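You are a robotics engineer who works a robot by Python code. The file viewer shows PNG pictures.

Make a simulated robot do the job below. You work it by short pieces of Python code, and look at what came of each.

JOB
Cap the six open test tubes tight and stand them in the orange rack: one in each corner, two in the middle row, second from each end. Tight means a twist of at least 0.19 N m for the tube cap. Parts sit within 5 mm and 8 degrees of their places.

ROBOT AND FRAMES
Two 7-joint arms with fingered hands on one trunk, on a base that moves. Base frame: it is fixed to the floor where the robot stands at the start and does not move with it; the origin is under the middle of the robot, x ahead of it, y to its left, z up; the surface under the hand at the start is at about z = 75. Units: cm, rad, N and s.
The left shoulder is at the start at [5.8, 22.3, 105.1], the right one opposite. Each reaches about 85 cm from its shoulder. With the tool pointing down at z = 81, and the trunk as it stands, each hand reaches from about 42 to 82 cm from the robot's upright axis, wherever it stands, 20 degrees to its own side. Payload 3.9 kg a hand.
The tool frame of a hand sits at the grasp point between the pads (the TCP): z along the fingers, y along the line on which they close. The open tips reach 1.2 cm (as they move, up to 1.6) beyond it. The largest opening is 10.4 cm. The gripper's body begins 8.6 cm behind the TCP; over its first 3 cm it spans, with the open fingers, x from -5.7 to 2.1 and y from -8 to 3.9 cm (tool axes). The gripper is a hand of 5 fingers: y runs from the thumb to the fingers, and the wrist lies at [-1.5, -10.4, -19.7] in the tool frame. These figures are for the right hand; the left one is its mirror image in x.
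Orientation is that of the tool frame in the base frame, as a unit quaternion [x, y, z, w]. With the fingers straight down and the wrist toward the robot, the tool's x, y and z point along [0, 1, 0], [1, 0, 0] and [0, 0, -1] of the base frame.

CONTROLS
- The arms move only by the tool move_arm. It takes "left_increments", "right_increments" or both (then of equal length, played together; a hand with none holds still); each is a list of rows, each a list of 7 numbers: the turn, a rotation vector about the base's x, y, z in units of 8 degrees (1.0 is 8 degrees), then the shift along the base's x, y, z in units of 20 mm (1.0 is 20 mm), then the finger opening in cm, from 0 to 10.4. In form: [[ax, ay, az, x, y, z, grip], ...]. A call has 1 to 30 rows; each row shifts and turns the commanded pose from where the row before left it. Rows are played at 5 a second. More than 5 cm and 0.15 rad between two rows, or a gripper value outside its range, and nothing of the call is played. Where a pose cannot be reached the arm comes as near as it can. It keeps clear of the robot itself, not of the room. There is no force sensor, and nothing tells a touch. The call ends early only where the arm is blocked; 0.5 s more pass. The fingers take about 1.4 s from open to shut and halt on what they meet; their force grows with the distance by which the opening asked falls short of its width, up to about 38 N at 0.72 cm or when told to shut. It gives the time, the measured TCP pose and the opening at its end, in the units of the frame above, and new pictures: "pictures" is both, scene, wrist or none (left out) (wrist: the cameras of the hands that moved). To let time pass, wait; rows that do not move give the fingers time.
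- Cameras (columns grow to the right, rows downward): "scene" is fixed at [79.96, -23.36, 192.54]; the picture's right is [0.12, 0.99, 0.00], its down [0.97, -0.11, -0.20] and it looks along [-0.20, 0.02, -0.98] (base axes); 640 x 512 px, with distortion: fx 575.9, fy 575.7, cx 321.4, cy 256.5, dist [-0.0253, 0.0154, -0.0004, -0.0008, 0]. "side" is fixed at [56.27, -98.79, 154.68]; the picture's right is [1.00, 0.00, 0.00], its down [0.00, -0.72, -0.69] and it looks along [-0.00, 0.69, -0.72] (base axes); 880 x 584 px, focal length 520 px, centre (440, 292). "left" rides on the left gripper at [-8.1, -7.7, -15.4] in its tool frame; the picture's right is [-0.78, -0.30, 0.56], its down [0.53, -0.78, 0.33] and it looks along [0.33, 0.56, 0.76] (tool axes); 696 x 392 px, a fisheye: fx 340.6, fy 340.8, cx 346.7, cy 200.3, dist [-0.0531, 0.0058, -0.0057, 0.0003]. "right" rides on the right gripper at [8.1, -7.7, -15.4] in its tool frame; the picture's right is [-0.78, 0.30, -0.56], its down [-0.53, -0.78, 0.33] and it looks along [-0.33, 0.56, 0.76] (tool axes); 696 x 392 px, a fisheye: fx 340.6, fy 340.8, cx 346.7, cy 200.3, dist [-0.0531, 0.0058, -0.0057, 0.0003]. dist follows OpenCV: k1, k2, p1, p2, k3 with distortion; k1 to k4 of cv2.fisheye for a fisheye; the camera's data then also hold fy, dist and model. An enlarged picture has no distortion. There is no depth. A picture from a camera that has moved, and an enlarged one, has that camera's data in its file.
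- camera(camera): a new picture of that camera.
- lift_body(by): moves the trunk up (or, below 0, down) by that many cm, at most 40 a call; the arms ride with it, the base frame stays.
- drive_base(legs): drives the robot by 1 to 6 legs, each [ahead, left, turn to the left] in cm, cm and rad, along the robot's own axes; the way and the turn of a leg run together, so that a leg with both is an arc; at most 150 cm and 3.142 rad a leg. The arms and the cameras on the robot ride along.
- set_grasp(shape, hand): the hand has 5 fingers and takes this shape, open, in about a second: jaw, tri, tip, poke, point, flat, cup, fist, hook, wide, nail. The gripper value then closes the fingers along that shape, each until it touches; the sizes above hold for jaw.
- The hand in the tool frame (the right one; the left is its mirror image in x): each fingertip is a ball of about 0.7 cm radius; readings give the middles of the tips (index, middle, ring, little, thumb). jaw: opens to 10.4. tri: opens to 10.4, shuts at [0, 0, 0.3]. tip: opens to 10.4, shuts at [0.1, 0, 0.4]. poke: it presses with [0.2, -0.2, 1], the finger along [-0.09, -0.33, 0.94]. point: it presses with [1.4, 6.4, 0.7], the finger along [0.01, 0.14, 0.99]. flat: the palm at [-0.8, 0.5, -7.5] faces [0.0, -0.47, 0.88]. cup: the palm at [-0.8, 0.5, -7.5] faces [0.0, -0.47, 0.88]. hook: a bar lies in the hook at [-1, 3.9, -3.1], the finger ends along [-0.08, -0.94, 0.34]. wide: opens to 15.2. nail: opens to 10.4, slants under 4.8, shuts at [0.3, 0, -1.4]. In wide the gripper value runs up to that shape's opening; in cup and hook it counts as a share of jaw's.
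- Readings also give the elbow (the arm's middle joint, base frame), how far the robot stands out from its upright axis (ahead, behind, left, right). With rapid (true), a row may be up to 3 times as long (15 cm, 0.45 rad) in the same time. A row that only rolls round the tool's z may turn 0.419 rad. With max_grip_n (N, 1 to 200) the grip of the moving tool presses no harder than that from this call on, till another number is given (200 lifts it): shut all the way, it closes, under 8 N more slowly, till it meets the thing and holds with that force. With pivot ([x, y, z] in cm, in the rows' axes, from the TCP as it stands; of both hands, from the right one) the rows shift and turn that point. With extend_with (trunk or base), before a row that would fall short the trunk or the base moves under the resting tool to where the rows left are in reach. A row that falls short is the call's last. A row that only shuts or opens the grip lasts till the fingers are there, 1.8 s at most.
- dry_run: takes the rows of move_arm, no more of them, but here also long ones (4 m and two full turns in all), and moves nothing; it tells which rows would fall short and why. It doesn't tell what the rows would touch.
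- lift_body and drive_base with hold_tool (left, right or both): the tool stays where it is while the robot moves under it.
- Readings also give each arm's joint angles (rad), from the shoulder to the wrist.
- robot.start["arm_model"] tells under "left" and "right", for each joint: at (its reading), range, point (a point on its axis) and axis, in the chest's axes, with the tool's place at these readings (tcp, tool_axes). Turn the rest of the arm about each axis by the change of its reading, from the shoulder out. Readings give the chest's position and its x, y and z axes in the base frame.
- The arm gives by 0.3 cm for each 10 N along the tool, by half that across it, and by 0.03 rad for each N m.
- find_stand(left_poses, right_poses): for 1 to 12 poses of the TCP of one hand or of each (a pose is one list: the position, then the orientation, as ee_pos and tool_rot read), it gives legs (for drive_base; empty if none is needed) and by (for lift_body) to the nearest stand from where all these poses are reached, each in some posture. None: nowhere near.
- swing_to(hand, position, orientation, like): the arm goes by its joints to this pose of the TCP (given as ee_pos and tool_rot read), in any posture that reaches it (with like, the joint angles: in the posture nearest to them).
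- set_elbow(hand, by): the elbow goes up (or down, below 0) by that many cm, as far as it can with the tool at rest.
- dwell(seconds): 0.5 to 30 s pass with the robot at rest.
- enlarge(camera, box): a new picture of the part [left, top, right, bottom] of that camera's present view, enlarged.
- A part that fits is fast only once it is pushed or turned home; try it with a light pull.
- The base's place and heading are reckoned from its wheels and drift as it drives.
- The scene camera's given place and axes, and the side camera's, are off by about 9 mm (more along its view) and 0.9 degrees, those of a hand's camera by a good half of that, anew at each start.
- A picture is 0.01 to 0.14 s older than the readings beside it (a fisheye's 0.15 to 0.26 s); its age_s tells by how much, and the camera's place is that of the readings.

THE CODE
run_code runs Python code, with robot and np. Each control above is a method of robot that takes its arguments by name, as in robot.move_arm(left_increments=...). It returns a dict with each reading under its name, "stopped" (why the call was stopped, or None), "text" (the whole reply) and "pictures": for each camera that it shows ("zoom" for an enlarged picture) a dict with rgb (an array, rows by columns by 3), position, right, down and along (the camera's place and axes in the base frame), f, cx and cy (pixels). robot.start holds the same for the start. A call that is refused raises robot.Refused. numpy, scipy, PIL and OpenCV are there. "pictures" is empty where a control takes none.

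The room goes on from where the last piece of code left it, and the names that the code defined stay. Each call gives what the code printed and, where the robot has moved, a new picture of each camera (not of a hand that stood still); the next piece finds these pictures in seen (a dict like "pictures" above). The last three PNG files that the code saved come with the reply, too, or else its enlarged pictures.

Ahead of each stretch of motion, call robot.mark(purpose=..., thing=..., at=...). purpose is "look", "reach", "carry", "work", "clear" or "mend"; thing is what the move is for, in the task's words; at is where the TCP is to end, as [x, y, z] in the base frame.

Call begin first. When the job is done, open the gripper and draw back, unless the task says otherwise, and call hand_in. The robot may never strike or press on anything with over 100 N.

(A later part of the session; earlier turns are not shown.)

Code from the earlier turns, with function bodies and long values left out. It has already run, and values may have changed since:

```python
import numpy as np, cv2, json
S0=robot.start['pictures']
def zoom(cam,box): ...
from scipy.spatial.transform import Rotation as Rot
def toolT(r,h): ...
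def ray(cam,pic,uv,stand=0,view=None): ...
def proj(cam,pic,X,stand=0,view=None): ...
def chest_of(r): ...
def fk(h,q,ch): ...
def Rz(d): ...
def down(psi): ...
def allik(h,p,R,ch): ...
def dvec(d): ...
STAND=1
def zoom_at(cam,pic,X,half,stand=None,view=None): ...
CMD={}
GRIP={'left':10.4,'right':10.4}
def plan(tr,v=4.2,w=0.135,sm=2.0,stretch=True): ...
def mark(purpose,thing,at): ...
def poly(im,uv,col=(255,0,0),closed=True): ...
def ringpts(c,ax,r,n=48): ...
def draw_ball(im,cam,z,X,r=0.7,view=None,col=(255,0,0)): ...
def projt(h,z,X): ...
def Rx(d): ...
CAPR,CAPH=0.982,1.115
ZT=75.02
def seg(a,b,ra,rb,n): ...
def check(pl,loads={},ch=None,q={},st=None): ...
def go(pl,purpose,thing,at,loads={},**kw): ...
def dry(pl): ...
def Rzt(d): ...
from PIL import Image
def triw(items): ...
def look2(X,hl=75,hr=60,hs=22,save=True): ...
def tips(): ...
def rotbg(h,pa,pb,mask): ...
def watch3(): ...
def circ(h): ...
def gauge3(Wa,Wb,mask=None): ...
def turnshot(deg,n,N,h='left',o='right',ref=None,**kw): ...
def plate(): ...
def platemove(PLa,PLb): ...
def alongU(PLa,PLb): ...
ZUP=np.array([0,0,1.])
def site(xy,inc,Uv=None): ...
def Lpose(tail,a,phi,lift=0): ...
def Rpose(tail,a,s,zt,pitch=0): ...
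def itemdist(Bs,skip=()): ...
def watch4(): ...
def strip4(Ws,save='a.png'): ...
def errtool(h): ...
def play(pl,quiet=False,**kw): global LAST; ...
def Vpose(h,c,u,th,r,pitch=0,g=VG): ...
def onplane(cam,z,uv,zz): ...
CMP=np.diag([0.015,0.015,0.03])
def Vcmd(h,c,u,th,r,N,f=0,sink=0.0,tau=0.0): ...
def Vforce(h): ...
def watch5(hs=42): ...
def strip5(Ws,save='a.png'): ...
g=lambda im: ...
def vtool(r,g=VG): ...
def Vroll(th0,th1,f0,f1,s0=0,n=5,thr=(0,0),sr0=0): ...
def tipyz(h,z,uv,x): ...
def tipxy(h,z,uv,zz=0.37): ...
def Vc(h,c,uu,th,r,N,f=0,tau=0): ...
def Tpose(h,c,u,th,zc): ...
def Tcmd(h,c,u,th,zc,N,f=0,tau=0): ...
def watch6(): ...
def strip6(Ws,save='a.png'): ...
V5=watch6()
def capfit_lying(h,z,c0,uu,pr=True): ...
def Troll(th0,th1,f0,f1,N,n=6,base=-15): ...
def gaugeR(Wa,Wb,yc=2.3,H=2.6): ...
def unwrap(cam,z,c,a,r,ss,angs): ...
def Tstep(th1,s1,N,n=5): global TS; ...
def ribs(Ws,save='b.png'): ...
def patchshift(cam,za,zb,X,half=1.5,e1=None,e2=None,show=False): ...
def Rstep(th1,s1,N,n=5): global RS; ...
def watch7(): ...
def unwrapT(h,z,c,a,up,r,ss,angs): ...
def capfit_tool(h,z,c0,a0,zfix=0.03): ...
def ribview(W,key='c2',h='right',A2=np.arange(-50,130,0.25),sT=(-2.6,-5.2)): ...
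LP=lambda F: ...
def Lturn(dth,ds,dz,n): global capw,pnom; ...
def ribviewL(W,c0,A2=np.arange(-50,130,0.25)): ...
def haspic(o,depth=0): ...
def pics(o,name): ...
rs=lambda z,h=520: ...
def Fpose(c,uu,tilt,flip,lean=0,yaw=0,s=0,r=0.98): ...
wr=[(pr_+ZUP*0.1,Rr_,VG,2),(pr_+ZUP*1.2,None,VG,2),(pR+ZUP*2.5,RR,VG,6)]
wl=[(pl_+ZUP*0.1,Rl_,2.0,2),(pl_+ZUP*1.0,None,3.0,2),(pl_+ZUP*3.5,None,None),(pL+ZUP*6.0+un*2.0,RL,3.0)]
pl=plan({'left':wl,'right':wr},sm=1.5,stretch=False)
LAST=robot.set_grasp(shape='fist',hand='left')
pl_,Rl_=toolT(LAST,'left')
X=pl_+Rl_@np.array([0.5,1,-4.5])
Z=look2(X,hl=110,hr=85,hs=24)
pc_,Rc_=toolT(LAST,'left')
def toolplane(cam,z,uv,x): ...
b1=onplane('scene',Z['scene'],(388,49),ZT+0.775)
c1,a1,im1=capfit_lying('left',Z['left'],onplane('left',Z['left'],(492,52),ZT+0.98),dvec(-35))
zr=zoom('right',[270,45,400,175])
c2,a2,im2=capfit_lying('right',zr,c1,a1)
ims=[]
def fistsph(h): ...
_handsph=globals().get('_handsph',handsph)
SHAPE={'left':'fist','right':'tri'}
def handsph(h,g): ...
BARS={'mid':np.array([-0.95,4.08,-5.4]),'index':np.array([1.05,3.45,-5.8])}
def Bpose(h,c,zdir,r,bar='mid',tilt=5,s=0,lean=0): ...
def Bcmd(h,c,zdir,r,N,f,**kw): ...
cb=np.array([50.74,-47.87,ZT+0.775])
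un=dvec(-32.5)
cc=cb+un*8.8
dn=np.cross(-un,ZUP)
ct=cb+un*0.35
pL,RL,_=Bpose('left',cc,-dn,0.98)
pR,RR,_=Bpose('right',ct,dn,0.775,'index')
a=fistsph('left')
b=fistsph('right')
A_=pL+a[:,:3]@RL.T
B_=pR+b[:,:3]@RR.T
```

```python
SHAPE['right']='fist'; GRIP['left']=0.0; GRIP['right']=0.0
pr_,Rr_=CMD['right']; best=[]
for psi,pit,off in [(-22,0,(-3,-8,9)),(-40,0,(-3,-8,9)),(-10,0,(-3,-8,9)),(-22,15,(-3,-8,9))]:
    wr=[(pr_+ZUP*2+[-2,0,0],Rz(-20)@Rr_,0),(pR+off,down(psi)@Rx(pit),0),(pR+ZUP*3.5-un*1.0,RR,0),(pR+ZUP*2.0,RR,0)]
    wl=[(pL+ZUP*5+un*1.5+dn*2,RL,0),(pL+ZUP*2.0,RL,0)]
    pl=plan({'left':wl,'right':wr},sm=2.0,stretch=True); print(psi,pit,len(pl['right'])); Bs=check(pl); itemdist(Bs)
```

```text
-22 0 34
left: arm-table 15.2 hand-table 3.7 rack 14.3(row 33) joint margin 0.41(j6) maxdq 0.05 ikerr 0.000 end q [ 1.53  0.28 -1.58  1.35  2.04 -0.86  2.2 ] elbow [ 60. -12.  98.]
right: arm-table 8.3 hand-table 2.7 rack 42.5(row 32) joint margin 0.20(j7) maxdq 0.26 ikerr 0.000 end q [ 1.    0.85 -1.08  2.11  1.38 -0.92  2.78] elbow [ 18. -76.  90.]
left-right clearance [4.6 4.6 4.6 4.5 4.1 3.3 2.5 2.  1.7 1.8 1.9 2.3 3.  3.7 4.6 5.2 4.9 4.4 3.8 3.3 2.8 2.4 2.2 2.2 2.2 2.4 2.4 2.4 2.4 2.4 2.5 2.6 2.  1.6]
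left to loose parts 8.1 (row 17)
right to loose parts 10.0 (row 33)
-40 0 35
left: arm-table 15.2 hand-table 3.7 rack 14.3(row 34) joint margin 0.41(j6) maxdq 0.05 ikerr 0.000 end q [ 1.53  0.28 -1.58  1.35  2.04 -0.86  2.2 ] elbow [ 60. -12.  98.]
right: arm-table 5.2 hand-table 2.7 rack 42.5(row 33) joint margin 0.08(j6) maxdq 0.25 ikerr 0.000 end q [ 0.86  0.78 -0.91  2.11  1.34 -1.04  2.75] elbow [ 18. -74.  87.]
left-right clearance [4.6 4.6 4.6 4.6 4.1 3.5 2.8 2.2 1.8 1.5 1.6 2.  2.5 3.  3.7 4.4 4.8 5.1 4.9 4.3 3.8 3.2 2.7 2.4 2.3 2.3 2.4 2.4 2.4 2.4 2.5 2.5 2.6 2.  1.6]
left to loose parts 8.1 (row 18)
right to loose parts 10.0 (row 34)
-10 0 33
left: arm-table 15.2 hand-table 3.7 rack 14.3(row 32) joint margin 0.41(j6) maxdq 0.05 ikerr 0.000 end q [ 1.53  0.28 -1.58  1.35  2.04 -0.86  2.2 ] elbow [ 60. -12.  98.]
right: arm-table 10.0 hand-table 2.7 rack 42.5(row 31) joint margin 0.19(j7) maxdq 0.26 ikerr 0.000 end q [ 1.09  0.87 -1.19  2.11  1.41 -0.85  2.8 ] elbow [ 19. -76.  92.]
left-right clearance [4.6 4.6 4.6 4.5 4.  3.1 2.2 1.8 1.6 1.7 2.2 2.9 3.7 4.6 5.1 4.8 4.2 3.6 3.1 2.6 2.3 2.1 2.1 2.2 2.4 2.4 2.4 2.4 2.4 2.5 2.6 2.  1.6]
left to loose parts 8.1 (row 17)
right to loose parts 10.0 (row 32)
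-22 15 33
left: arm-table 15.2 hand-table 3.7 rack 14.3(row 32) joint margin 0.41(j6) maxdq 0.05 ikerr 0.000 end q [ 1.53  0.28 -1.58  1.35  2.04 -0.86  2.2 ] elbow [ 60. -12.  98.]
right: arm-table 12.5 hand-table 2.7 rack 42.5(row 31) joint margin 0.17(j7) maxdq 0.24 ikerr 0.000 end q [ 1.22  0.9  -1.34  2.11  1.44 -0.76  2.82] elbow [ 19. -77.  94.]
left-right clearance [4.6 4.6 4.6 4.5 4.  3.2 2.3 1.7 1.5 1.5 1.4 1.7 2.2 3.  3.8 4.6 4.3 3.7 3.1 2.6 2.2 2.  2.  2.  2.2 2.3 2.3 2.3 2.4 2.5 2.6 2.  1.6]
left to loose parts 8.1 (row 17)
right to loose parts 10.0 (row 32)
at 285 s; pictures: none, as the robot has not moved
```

```python
wr=[(pr_+ZUP*2+[-2,-3,0],Rz(-20)@Rr_,0),(pR+(-1,-11,9),down(-12)@Rx(5),0),(pR+ZUP*3.5-un*1.2,RR,0),(pR+ZUP*2.0,RR,0)]
pl=plan({'left':wl,'right':wr},sm=2.0,stretch=True); Bs=check(pl); itemdist(Bs)
dd_=dry(pl)
if 'fall short' not in dd_['text']:
    mark('work','test tube',pR+ZUP*2); LAST=robot.set_grasp(shape='fist',hand='right')
    play(pl); print(LAST['left_joint angles'],LAST['right_joint angles']); tips()
    Z=look2((cc+ct)/2+ZUP*1.5,hl=120,hr=120,hs=26)
```

```text
left: arm-table 15.2 hand-table 3.7 rack 14.3(row 32) joint margin 0.41(j6) maxdq 0.05 ikerr 0.000 end q [ 1.53  0.28 -1.58  1.35  2.04 -0.86  2.2 ] elbow [ 60. -12.  98.]
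right: arm-table 11.8 hand-table 2.7 rack 42.4(row 31) joint margin 0.18(j7) maxdq 0.25 ikerr 0.000 end q [ 1.18  0.89 -1.3   2.11  1.43 -0.79  2.81] elbow [ 19. -77.  94.]
left-right clearance [4.6 4.9 5.8 6.8 6.8 5.9 5.  3.9 2.9 2.3 2.1 2.3 2.7 3.1 3.4 3.5 3.4 3.2 2.7 2.  1.4 1.  0.9 0.9 1.2 1.4 1.7 1.9 2.1 2.4 2.7 2.1 1.6]
left to loose parts 8.1 (row 17)
right to loose parts 10.0 (row 32)
rows 32 | every row is in reach
left t=290.4 pos [ 56.44 -53.16  84.74] err [-0.13  0.3  -0.27] rot err [ 0.  0. -0.] grip 0.00
right t=290.4 pos [ 52.47 -52.    87.5 ] err [ 0.02 -0.2  -0.29] rot err [-0.  0. -0.] grip 0.04
left t=294.8 pos [ 55.61 -57.9   82.46] err [-0.23  0.12 -0.11] rot err [ 0.01 -0.    0.  ] grip 0.00
right t=294.8 pos [ 53.31 -42.21  81.37] err [-0.14  0.1  -0.13] rot err [ 0.  0. -0.] grip 0.04
[1.515, 0.286, -1.562, 1.363, 2.007, -0.866, 2.217] [1.173, 0.89, -1.302, 2.11, 1.424, -0.782, 2.812]
left w 0.00 [[-0.51, -0.51, -5.72], [0.96, -0.73, -5.83], [-2.1, 1.77, -1.87]]
right w 0.04 [[0.56, -0.46, -5.71], [-0.93, -0.73, -5.79], [2.02, 1.8, -1.89]]
at 295 s; pictures: scene, right, left, side, a.png, b.png
```

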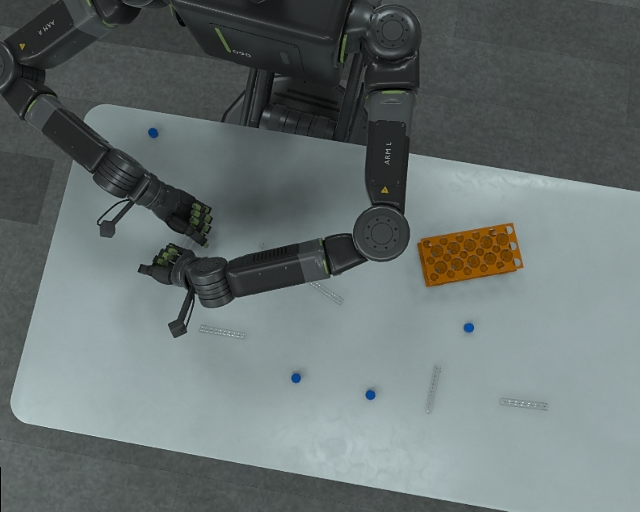

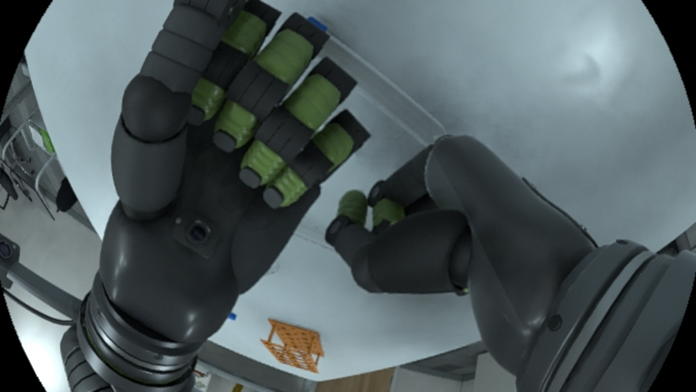

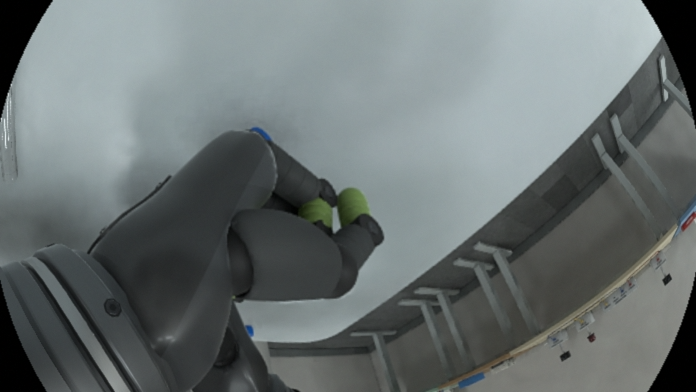

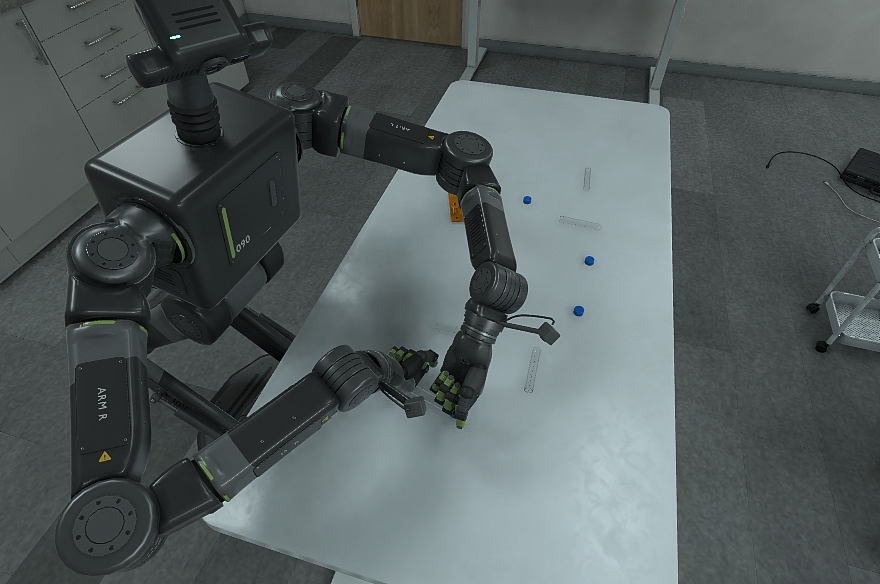

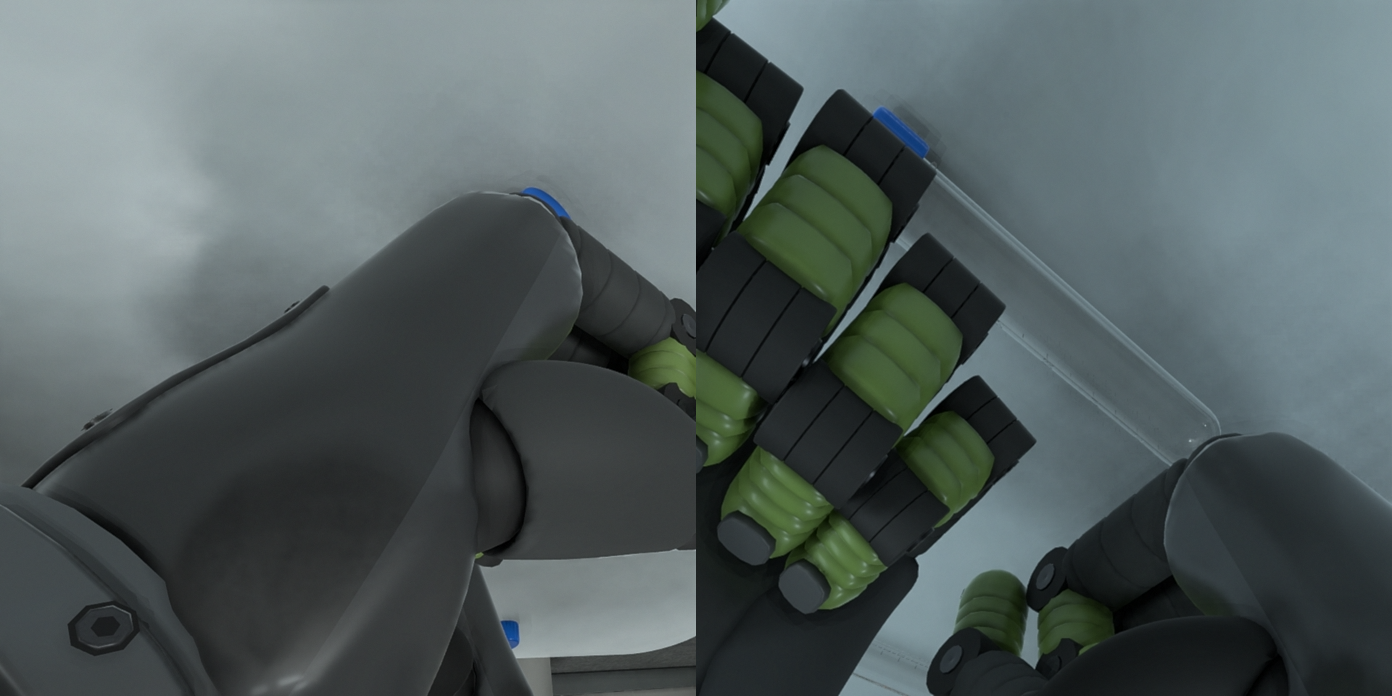

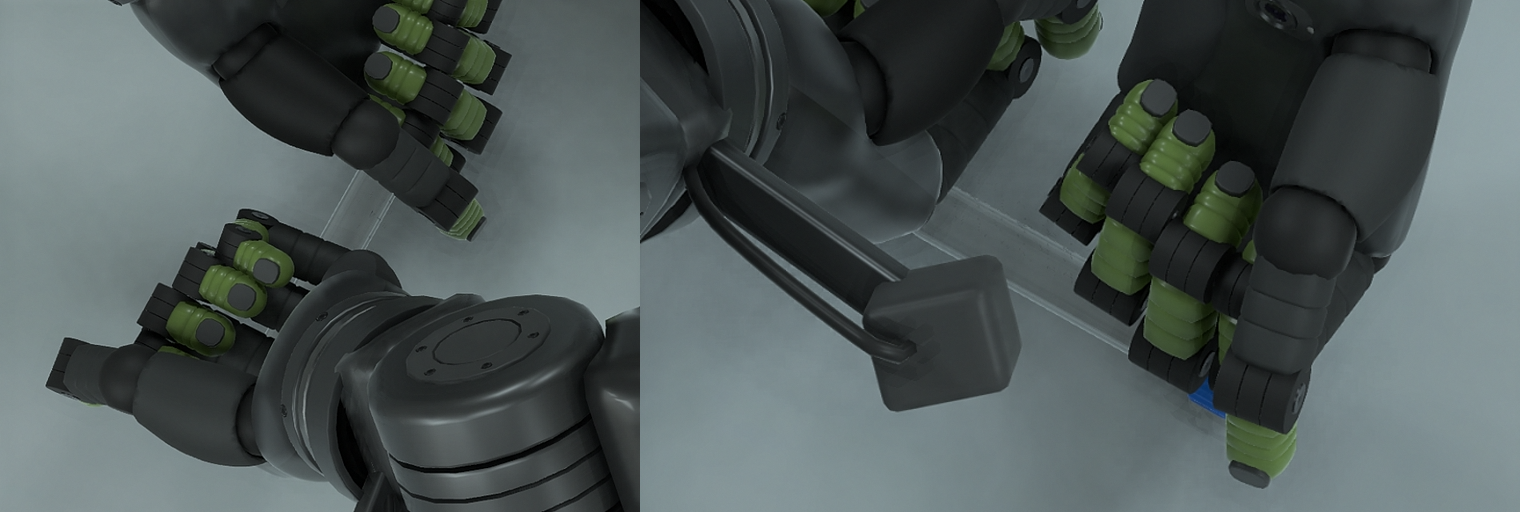

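```python
pl_,Rl_=toolT(LAST,'left'); pr_,Rr_=toolT(LAST,'right')
tl=lambda X:(Rl_.T@(X-pl_)).round(2); tr_=lambda X:(Rr_.T@(X-pr_)).round(2)
zr=zoom('right',[250,0,380,130]); zs=zoom_at('side',S0['side'],cc+ZUP*2.5-un*2,22)
print('cap in left tool',tl(cc),'ball in right tool',tr_(cb))
ims=[]
for cam,z in(('right',zr),('side',zs)):
    im=g(z['rgb']).copy()
    poly(im,proj(cam,z,ringpts(cc+un*0.55,un,CAPR),STAND),(255,255,0)); poly(im,proj(cam,z,ringpts(cc-un*0.55,un,CAPR),STAND),(255,255,0))
    for x,y,zz in((-0.75,2.6,-3.3),(0.95,3.2,-2.7),(2.7,2.7,-3.3)):
        for e in(-0.7,0.7): poly(im,proj(cam,z,ringpts(pl_+Rl_@np.array([x+e,y,zz]),Rl_[:,0],0.75),STAND))
    ims.append(im[:584])
Image.fromarray(np.hstack(ims)).save('a.png')
zr2=zoom('right',[340,90,480,230]); im=g(zr2['rgb']).copy(); draw_ball(im,'right',zr2,cb,0.775,None,(255,255,0))
for e in(-0.7,0.7): poly(im,projt('right',zr2,ringpts(np.array([0.75+e,2.6,-3.3]),np.array([1.,0,0]),0.75)))
for t in np.linspace(0,1,5): poly(im,projt('right',zr2,ringpts(np.array([0.75+0.55*t,2.6,-3.3-4.8*t]),np.array([0,0,1.]),0.85)),(0,255,0))
zl=zoom('left',[220,100,340,220]); im2=g(zl['rgb']).copy(); poly(im2,proj('left',zl,ringpts(cc+un*0.55,un,CAPR),STAND),(255,255,0))
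Image.fromarray(np.hstack([im,im2])).save('b.png')
```

```text
cap in left tool [ 0.68  6.97 -5.22] ball in right tool [ 0.9   6.08 -5.65]
at 295 s; pictures: a.png, b.png
```

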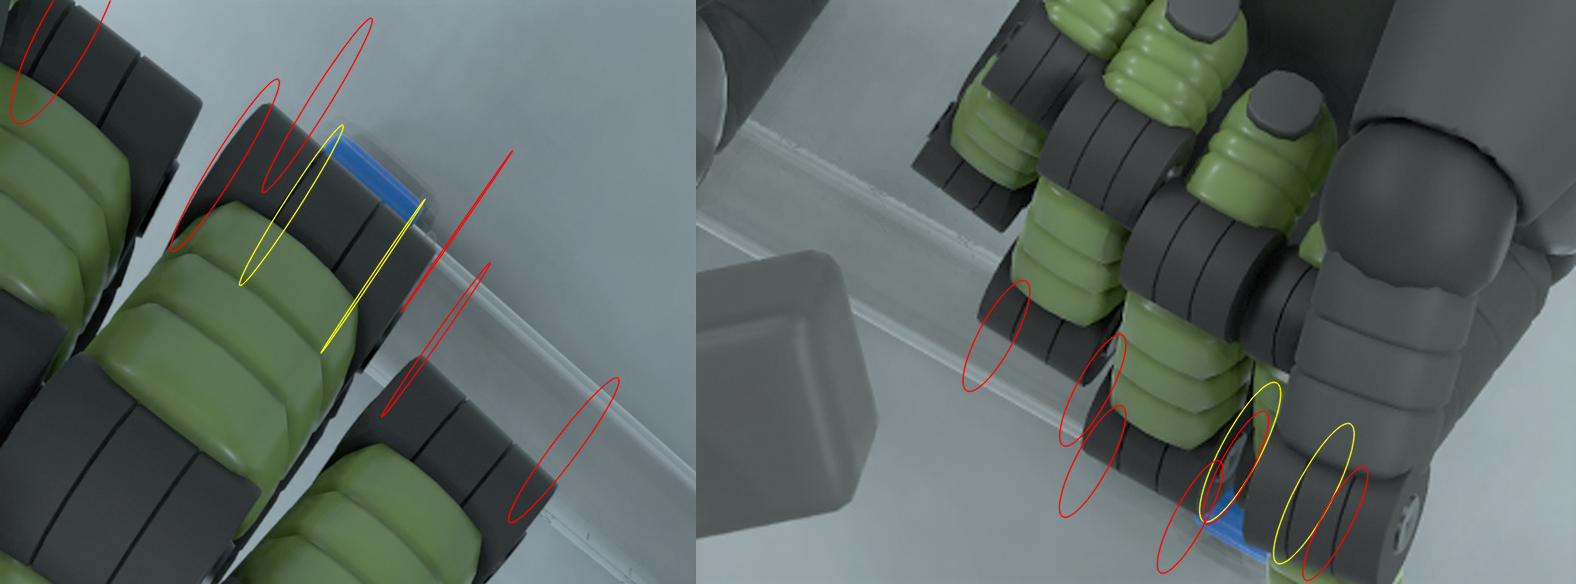

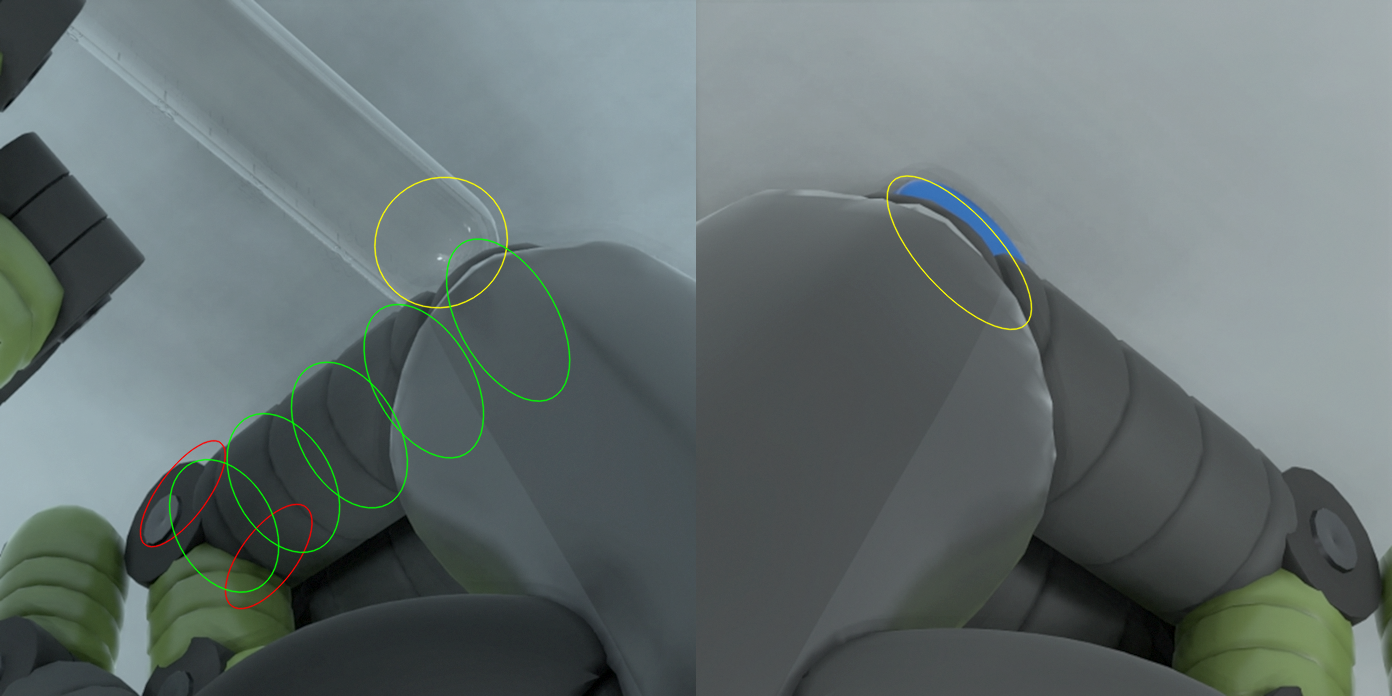

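```python
BARS={'mid':np.array([-0.95,3.88,-5.4]),'index':np.array([1.05,3.3,-5.8])}
EV={h:CMD[h][0]-toolT(LAST,h)[0] for h in CMD}; print(EV)
ER={h:Rot.from_matrix(CMD[h][1]@toolT(LAST,h)[1].T).as_rotvec() for h in CMD}
cL=cc+un*0.29; cR=ct+un*0.3
def Bforce(h):
    p,R=toolT(LAST,h); e=CMD[h][0]-p-EV[h]; F=R@np.linalg.inv(CMP)@R.T@e; M=(Rot.from_matrix(CMD[h][1]@R.T).as_rotvec()-ER[h])/0.03; zd=dn*(1 if h=='right' else -1)
    return 'N %.0f pull %.0f axial %.0f | M_x %.2f'%(-F[2],-F@zd,F@un,M@R[:,0])
def BL(N,f,s=0,up=0): p,R,_=Bcmd('left',cL-ZUP*(0.15*min(1,N/30)-up)+dn*s,-dn,0.98,N,f,tilt=11); return p,R,0.0
def BR(N,f,s=0,up=0): p,R,_=Bcmd('right',cR-ZUP*(0.15*min(1,N/30)-up)-dn*s,dn,0.775,N,f,tilt=9,bar='index'); return p,R,0.0
pl=plan({'left':[BL(0,0,up=0.6)+(3,),BL(0,0)+(2,),BL(32,0)+(4,)],'right':[BR(0,0,up=0.6)+(3,),BR(0,0)+(2,),BR(36,0)+(4,)]},sm=1.0); check(pl)
mark('work','tube cap',pl['left'][-1][0]); play(pl)
def watch8():
    o={'rd':LAST,'cmd':dict(CMD),'R':robot.camera(camera='right')['pictures']['right'],'L':robot.camera(camera='left')['pictures']['left']}
    o['r']=zoom_at('right',o['R'],cb+un*4.5,100); o['l']=zoom_at('left',o['L'],cc,50); o['side']=zoom_at('side',S0['side'],cb+un*5+ZUP,24); o['scene']=zoom_at('scene',S0['scene'],cb+un*4.5,26)
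    print('left ',Bforce('left')); print('right',Bforce('right')); tips(); return o
def strip8(Ws,save='a.png'):
    w=min(700,1560//len(Ws)); rs=lambda im:cv2.resize(g(im),(w,int(round(im.shape[0]*w/im.shape[1]))),interpolation=cv2.INTER_AREA)
    Image.fromarray(np.vstack([np.hstack([rs(W[k]['rgb']) for W in Ws]) for k in('r','side')]+[np.hstack([rs(W['l']['rgb'][150:500]) for W in Ws])])).save(save)
B0=watch8(); strip8([B0])
```

```text
{'left': array([ 0.23, -0.12,  0.11]), 'right': array([ 0.14, -0.1 ,  0.13])}
left: arm-table 12.5 hand-table 0.4 rack 13.8(row 10) joint margin 0.63(j2) maxdq 0.02 ikerr 0.000 end q [ 1.49  0.24 -1.6   1.3   1.97 -0.85  2.19] elbow [ 59. -13.  97.]
right: arm-table 10.5 hand-table -0.6 rack 42.3(row 10) joint margin 0.16(j7) maxdq 0.02 ikerr 0.000 end q [ 1.13  0.86 -1.33  2.05  1.41 -0.74  2.76] elbow [ 19. -77.  92.]
left-right clearance [1.6 1.6 1.6 1.5 1.5 1.5 1.5 1.5 1.5 1.5 1.5]
left t=297.3 pos [ 55.67 -58.28  79.48] err [-0.14  0.31  0.39] rot err [ 0.03 -0.02  0.01] grip 0.00
right t=297.3 pos [ 53.91 -42.39  79.08] err [ 0.04 -0.17  0.87] rot err [-0.04  0.   -0.  ] grip 9.60
left  N 32 pull -4 axial 2 | M_x 0.88
right N 66 pull -0 axial -20 | M_x 1.28
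left w 0.00 [[-0.51, -0.51, -5.72], [0.98, -0.85, -5.8], [-2.1, 1.77, -1.87]]
right w 9.60 [[0.49, -0.57, -5.86], [-0.93, -0.73, -5.79], [2.05, 1.79, -1.84]]
at 297 s; pictures: scene, right, left, side, a.png
```

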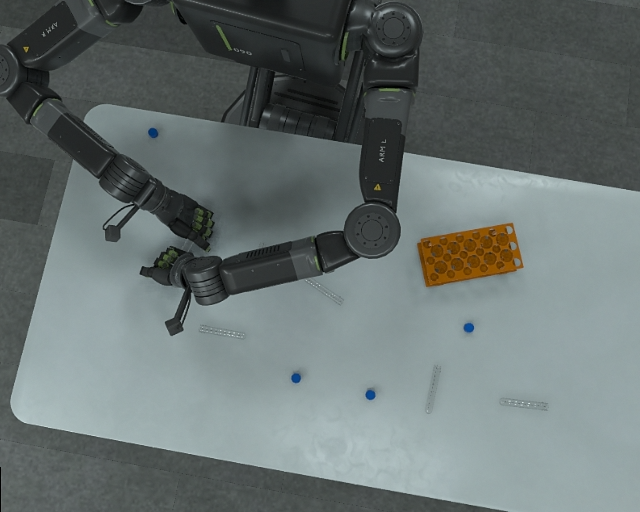

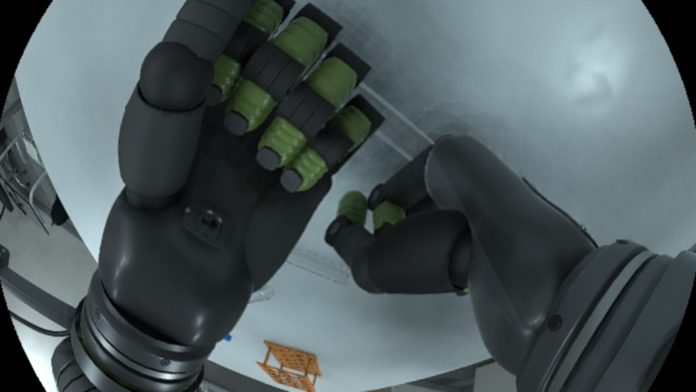

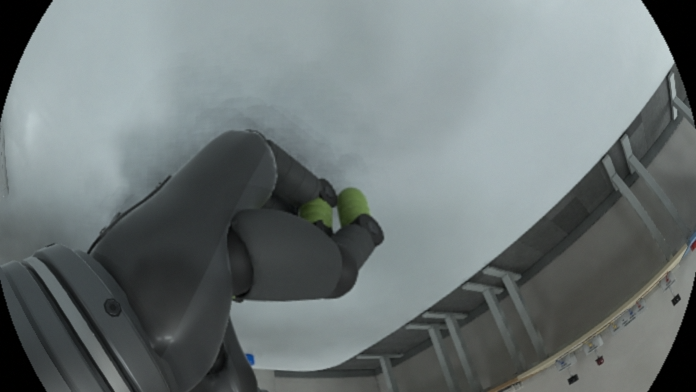

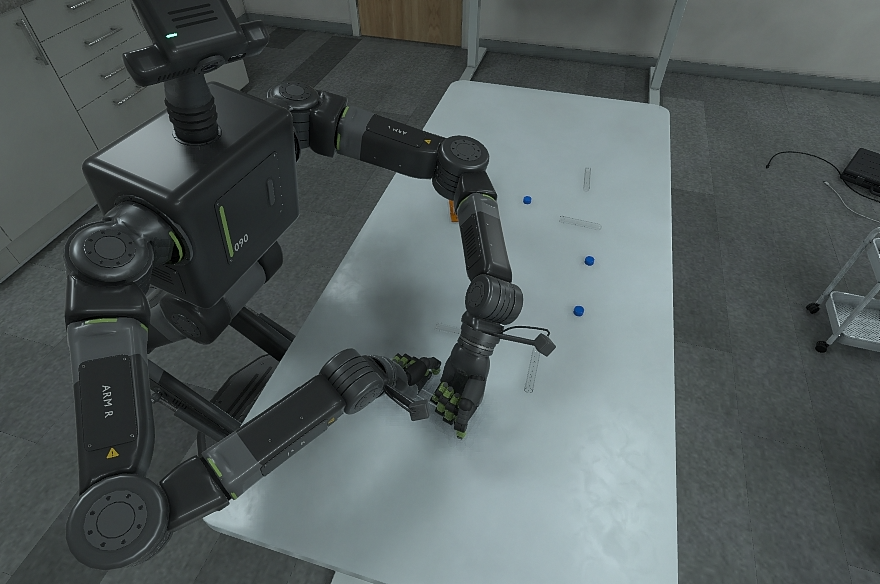

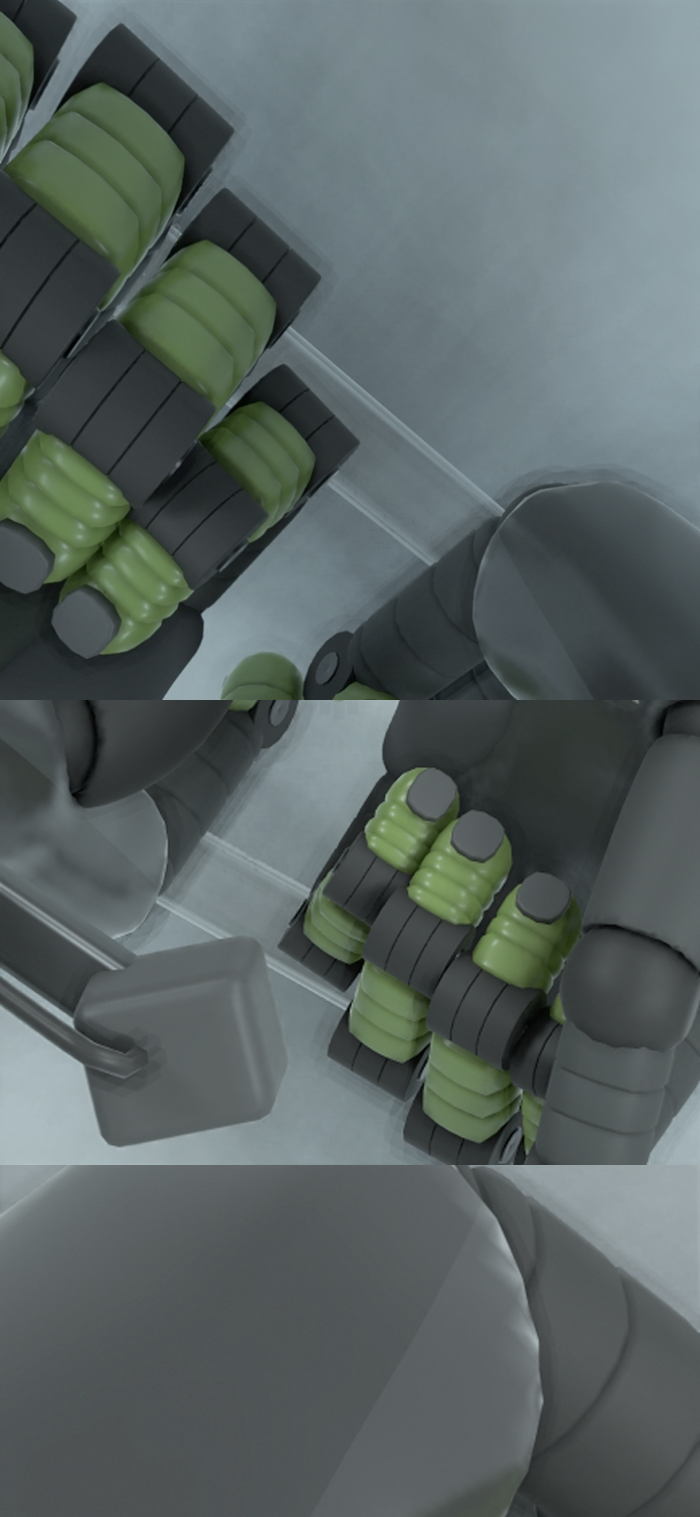

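```python
def Bmove(dL,dR,n=4):
    """dX=(back, down) in cm, orientation kept"""
    pl={}
    for h,(bk,dz),zd in(('left',dL,-dn),('right',dR,dn)):
        p,R=CMD[h]; pl[h]=[(p+(-zd*bk-ZUP*dz)*t,R,0.0) for t in np.linspace(0,1,n+1)]
    return pl
pl=Bmove((0.85,0.15),(0.9,-0.2)); mark('work','tube cap',pl['left'][-1][0]); play(pl)
B1=watch8(); strip8([B0,B1])
```

```text
left t=298.6 pos [ 55.78 -57.91  79.56] err [-0.49 -0.03  0.62] rot err [ 0.02 -0.02  0.01] grip 0.00
right t=298.6 pos [ 53.56 -42.69  79.22] err [0.18 0.28 0.81] rot err [-0.03 -0.01  0.  ] grip 9.60
left  N 49 pull 13 axial 9 | M_x 0.64
right N 63 pull 14 axial -11 | M_x 0.67
left w 0.00 [[-0.51, -0.51, -5.72], [1.08, -0.73, -5.8], [-2.1, 1.77, -1.87]]
right w 9.60 [[0.62, -0.53, -5.78], [-0.93, -0.73, -5.79], [2.05, 1.79, -1.84]]
at 299 s; pictures: scene, right, left, side, a.png
```

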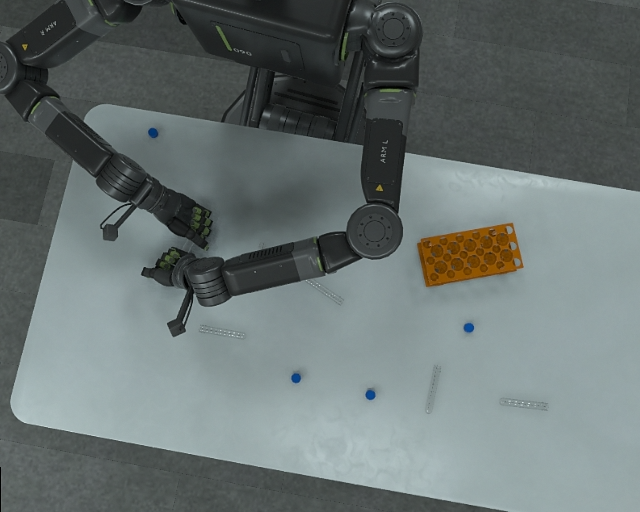

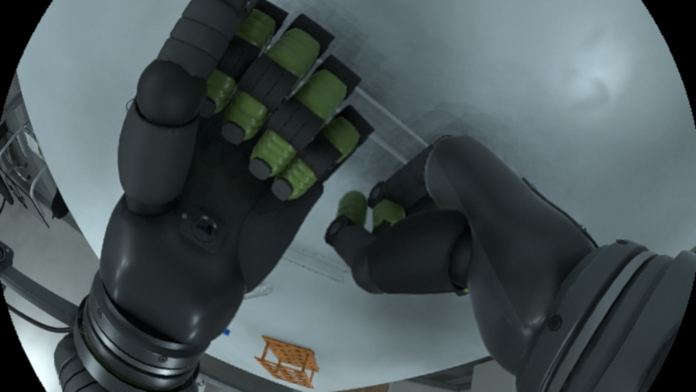

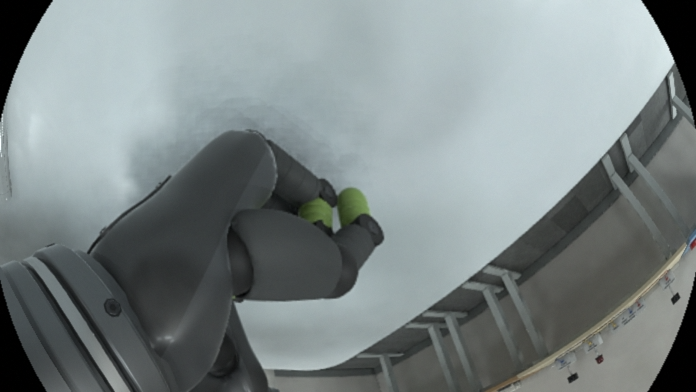

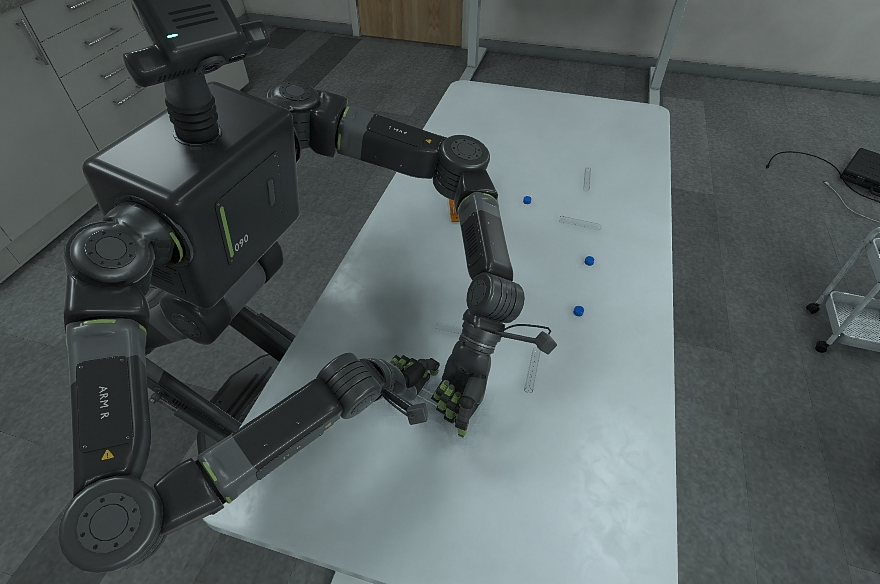

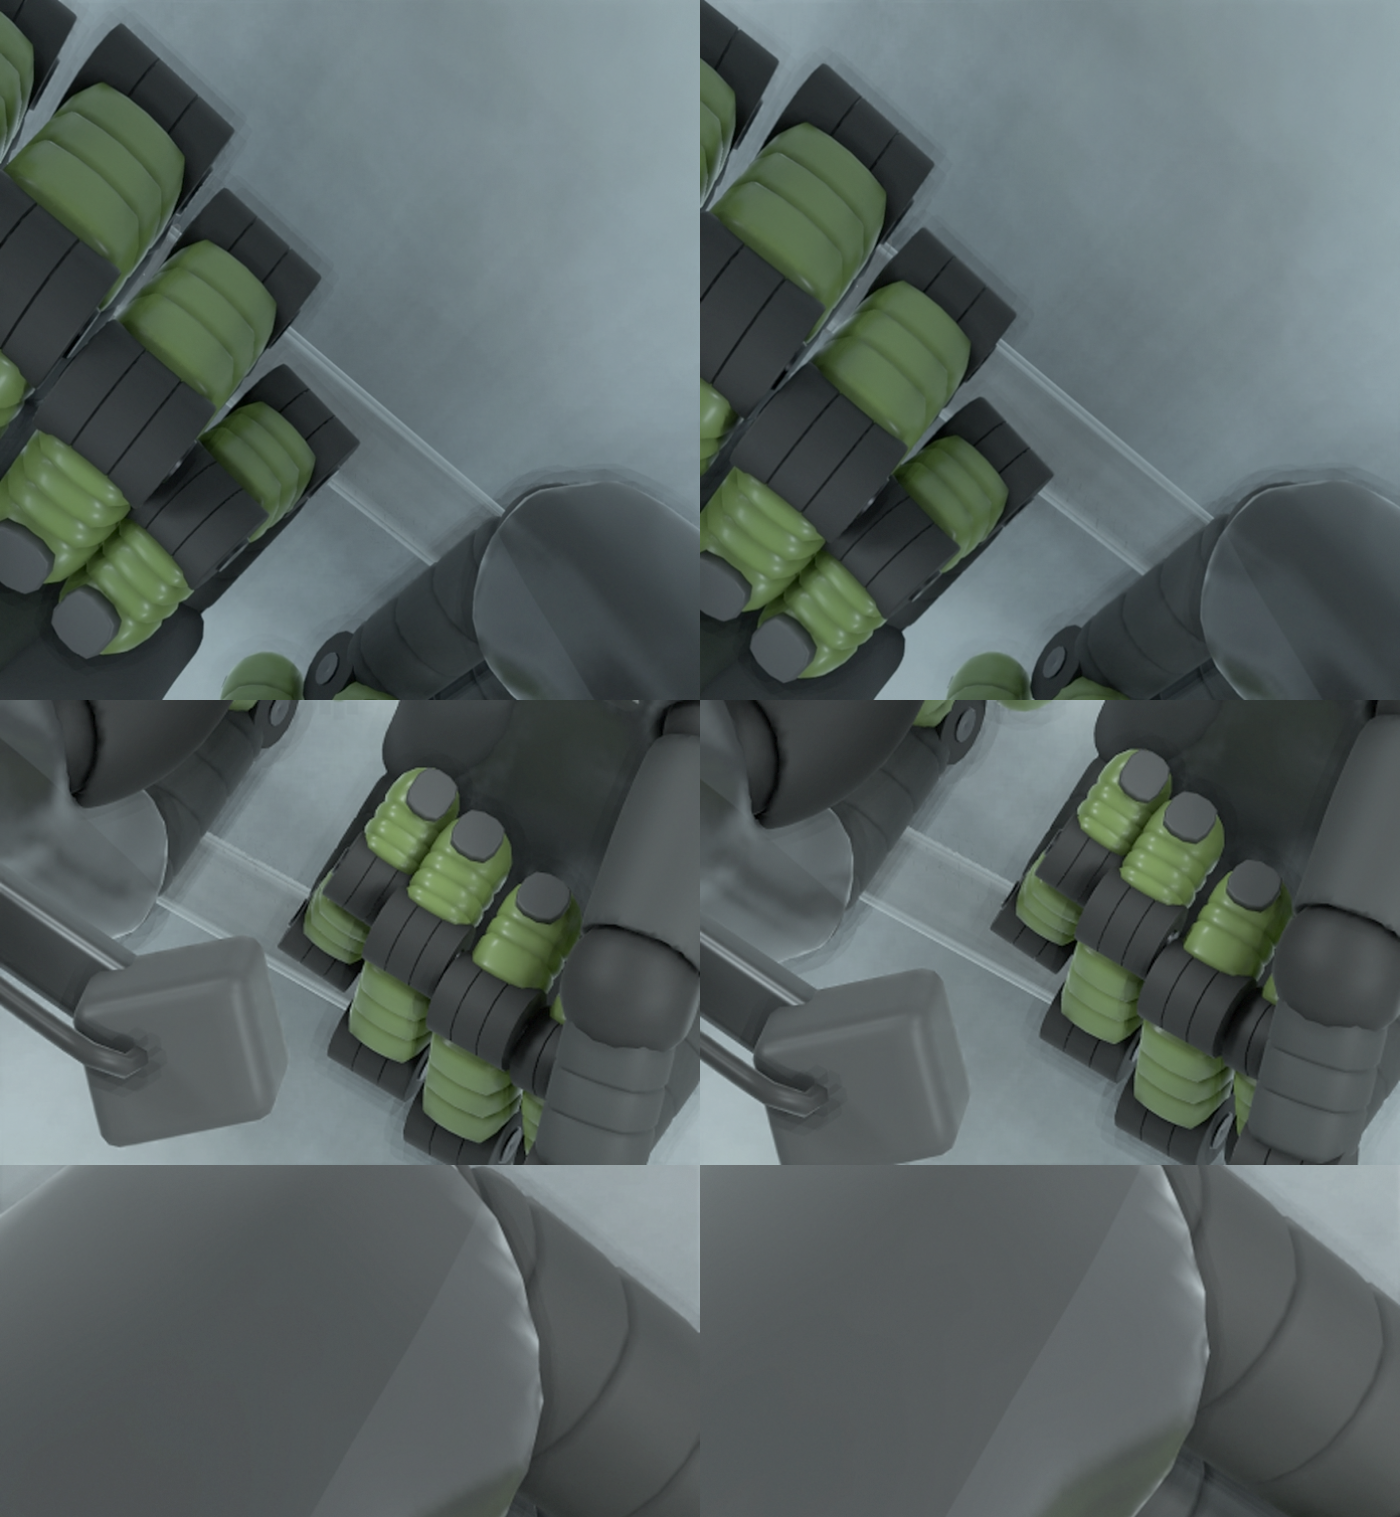

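```python
np.set_printoptions(precision=3,suppress=True)
for n in ['V0','V2','V4','V5','V6','V7','V8','V9','V10','V11','V12','V13','V14','B0','B1']:
    W=globals()[n]; ch=chest_of(W['rd']); rv=Rot.from_matrix(ch[1]@chest_of(V5['rd'])[1].T).as_rotvec()*1000; s=''
    if 'cmd' in W:
        for h in('left','right'):
            p,R=toolT(W['rd'],h); pc,Rc=W['cmd'][h]; s+=' | %s e %s r %s'%(h[0],(Rc.T@(p-pc)).round(2),(Rc.T@Rot.from_matrix(R@Rc.T).as_rotvec()*1000).round(0))
    print(n,ch[0].round(2),rv.round(1),s)
print({h:(CMD[h][1].T@-EV[h]).round(2) for h in EV},{h:(CMD[h][1].T@-ER[h]*1000).round(0) for h in ER})
for W in(B0,B1):
    for h in('left','right'):
        p,R=toolT(W['rd'],h); q=fk(h,np.array(W['rd'][h+'_joint angles']),chest_of(W['rd'])); print(h,'fk - reading',(R.T@(q[0]-p)).round(2),(R.T@Rot.from_matrix(q[1]@R.T).as_rotvec()*1000).round(0))
np.set_printoptions(precision=2,suppress=True)
```

```text
V0 [ 15.62 -25.23 105.86] [-0.   0.7 -0.1] 
V2 [ 15.68 -25.3  105.7 ] [1.2 1.2 0. ] 
V4 [ 15.74 -25.25 105.51] [ 1.1  3.3 -0.1] 
V5 [ 15.7  -25.32 105.9 ] [0. 0. 0.] 
V6 [ 15.6  -25.22 105.55] [1.1 2.9 0. ] 
V7 [ 15.63 -25.07 105.78] [ 0.3  1.  -0. ] 
V8 [ 15.64 -25.17 105.87] [ 0.1  0.  -0. ] 
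V9 [ 15.66 -25.15 105.86] [-0.1  0.2 -0.1] 
V10 [ 15.65 -25.15 105.87] [-0.   0.1 -0.2]  | l e [ 0.12  0.35 -0.64] r [-20.  -7.  -7.] | r e [ 0.54  0.2  -0.95] r [-21.   1. -23.]
V11 [ 15.76 -25.34 105.68] [ 1.3  2.6 -0.1]  | l e [0.18 0.03 0.34] r [-2.  2.  3.] | r e [-0.38  0.15 -1.05] r [-23.  -7.  -0.]
V12 [ 15.76 -25.14 105.67] [ 0.2  1.  -0.1]  | l e [ 0.23  0.2  -1.06] r [-12.  -9.  -2.] | r e [ 0.08  0.18 -1.35] r [-26. -11.  -6.]
V13 [ 15.76 -25.13 105.66] [ 0.3  1.2 -0.2]  | l e [ 0.16  0.26 -0.88] r [-17.  -2.  -6.] | r e [ 0.23  0.11 -1.1 ] r [-19.  -7. -16.]
V14 [ 15.74 -25.12 105.66] [ 0.1  0.9 -0. ]  | l e [ 0.23  0.08 -0.45] r [-10.  -4.  -4.] | r e [ 0.82  0.02 -1.03] r [-18.   5. -21.]
B0 [ 15.58 -25.07 105.61] [-0.1  0.3 -0. ]  | l e [ 0.29 -0.36 -0.24] r [-31.  -5.   1.] | r e [ 0.12 -0.86 -0.2 ] r [-37.   5. -20.]
B1 [ 15.59 -25.17 105.78] [ 0.2  1.1 -0. ]  | l e [ 0.39 -0.65  0.21] r [-24.  -7.   2.] | r e [-0.01 -0.84  0.26] r [-19.   0. -22.]
{'left': array([0.25, 0.1 , 0.04]), 'right': array([-0.17,  0.13,  0.02])} {'left': array([-5., -1., -2.]), 'right': array([1., 2., 3.])}
left fk - reading [ 0.08 -0.02 -0.18] [ 2. -1.  2.]
right fk - reading [-0.07 -0.02  0.13] [-2.  2. -3.]
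left fk - reading [-0.01 -0.3  -0.07] [3. 2. 4.]
right fk - reading [-0.12 -0.12  0.  ] [-2. -2.  0.]
at 299 s; pictures: none, as the robot has not moved
```

```python
MKl=np.zeros((392,696),np.uint8); cv2.fillPoly(MKl,[np.array([(400,375),(470,320),(560,240),(640,130),(680,80),(690,200),(660,330),(630,388),(400,388)])],1)
MKr=np.zeros((392,696),np.uint8); cv2.fillPoly(MKr,[np.array([(8,150),(25,70),(45,130),(85,240),(90,255),(60,262),(8,240)]),np.array([(345,378),(420,360),(500,335),(505,388),(345,388)])],1)
print('left',rotbg('left',B0['L'],B1['L'],MKl)); print('right',rotbg('right',B0['R'],B1['R'],MKr))
for h in('left','right'):
    p,R=toolT(B0['rd'],h)
    for q in([0.0,0,-5.5],[-2.1 if h=='left' else 2.1,-1,-3]):
        X=p+R@np.array(q); print(h,q,'scene',patchshift('scene',B0['scene'],B1['scene'],X,1.5),'side',patchshift('side',B0['side'],B1['side'],X,1.5))
X=cb+un*3+ZUP*0.1; print('tube',patchshift('scene',B0['scene'],B1['scene'],X,0.95),patchshift('side',B0['side'],B1['side'],X,0.95))
Image.fromarray(np.hstack([g(B0['scene']['rgb']),g(B1['scene']['rgb'])])).save('a.png')
```

```text
left (array([4.1 , 0.52, 1.11]), array([0.05, 0.05, 0.14]), np.float64(1.9883205031637716))
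right (array([15.32, -9.73, -2.36]), array([0.09, 0.15, 0.13]), np.float64(3.4861184750593117))
left [0.0, 0, -5.5] scene [0.36 0.01] side [0.31 0.02]
left [-2.1, -1, -3] scene [0.4  0.06] side [ 0.41 -0.02]
right [0.0, 0, -5.5] scene [-0.51 -0.05] side [-0.84  0.26]
right [2.1, -1, -3] scene [-0.38 -0.06] side [-1.18  0.87]
tube [0.12 0.01] [0.14 0.02]
at 299 s; pictures: a.png
```

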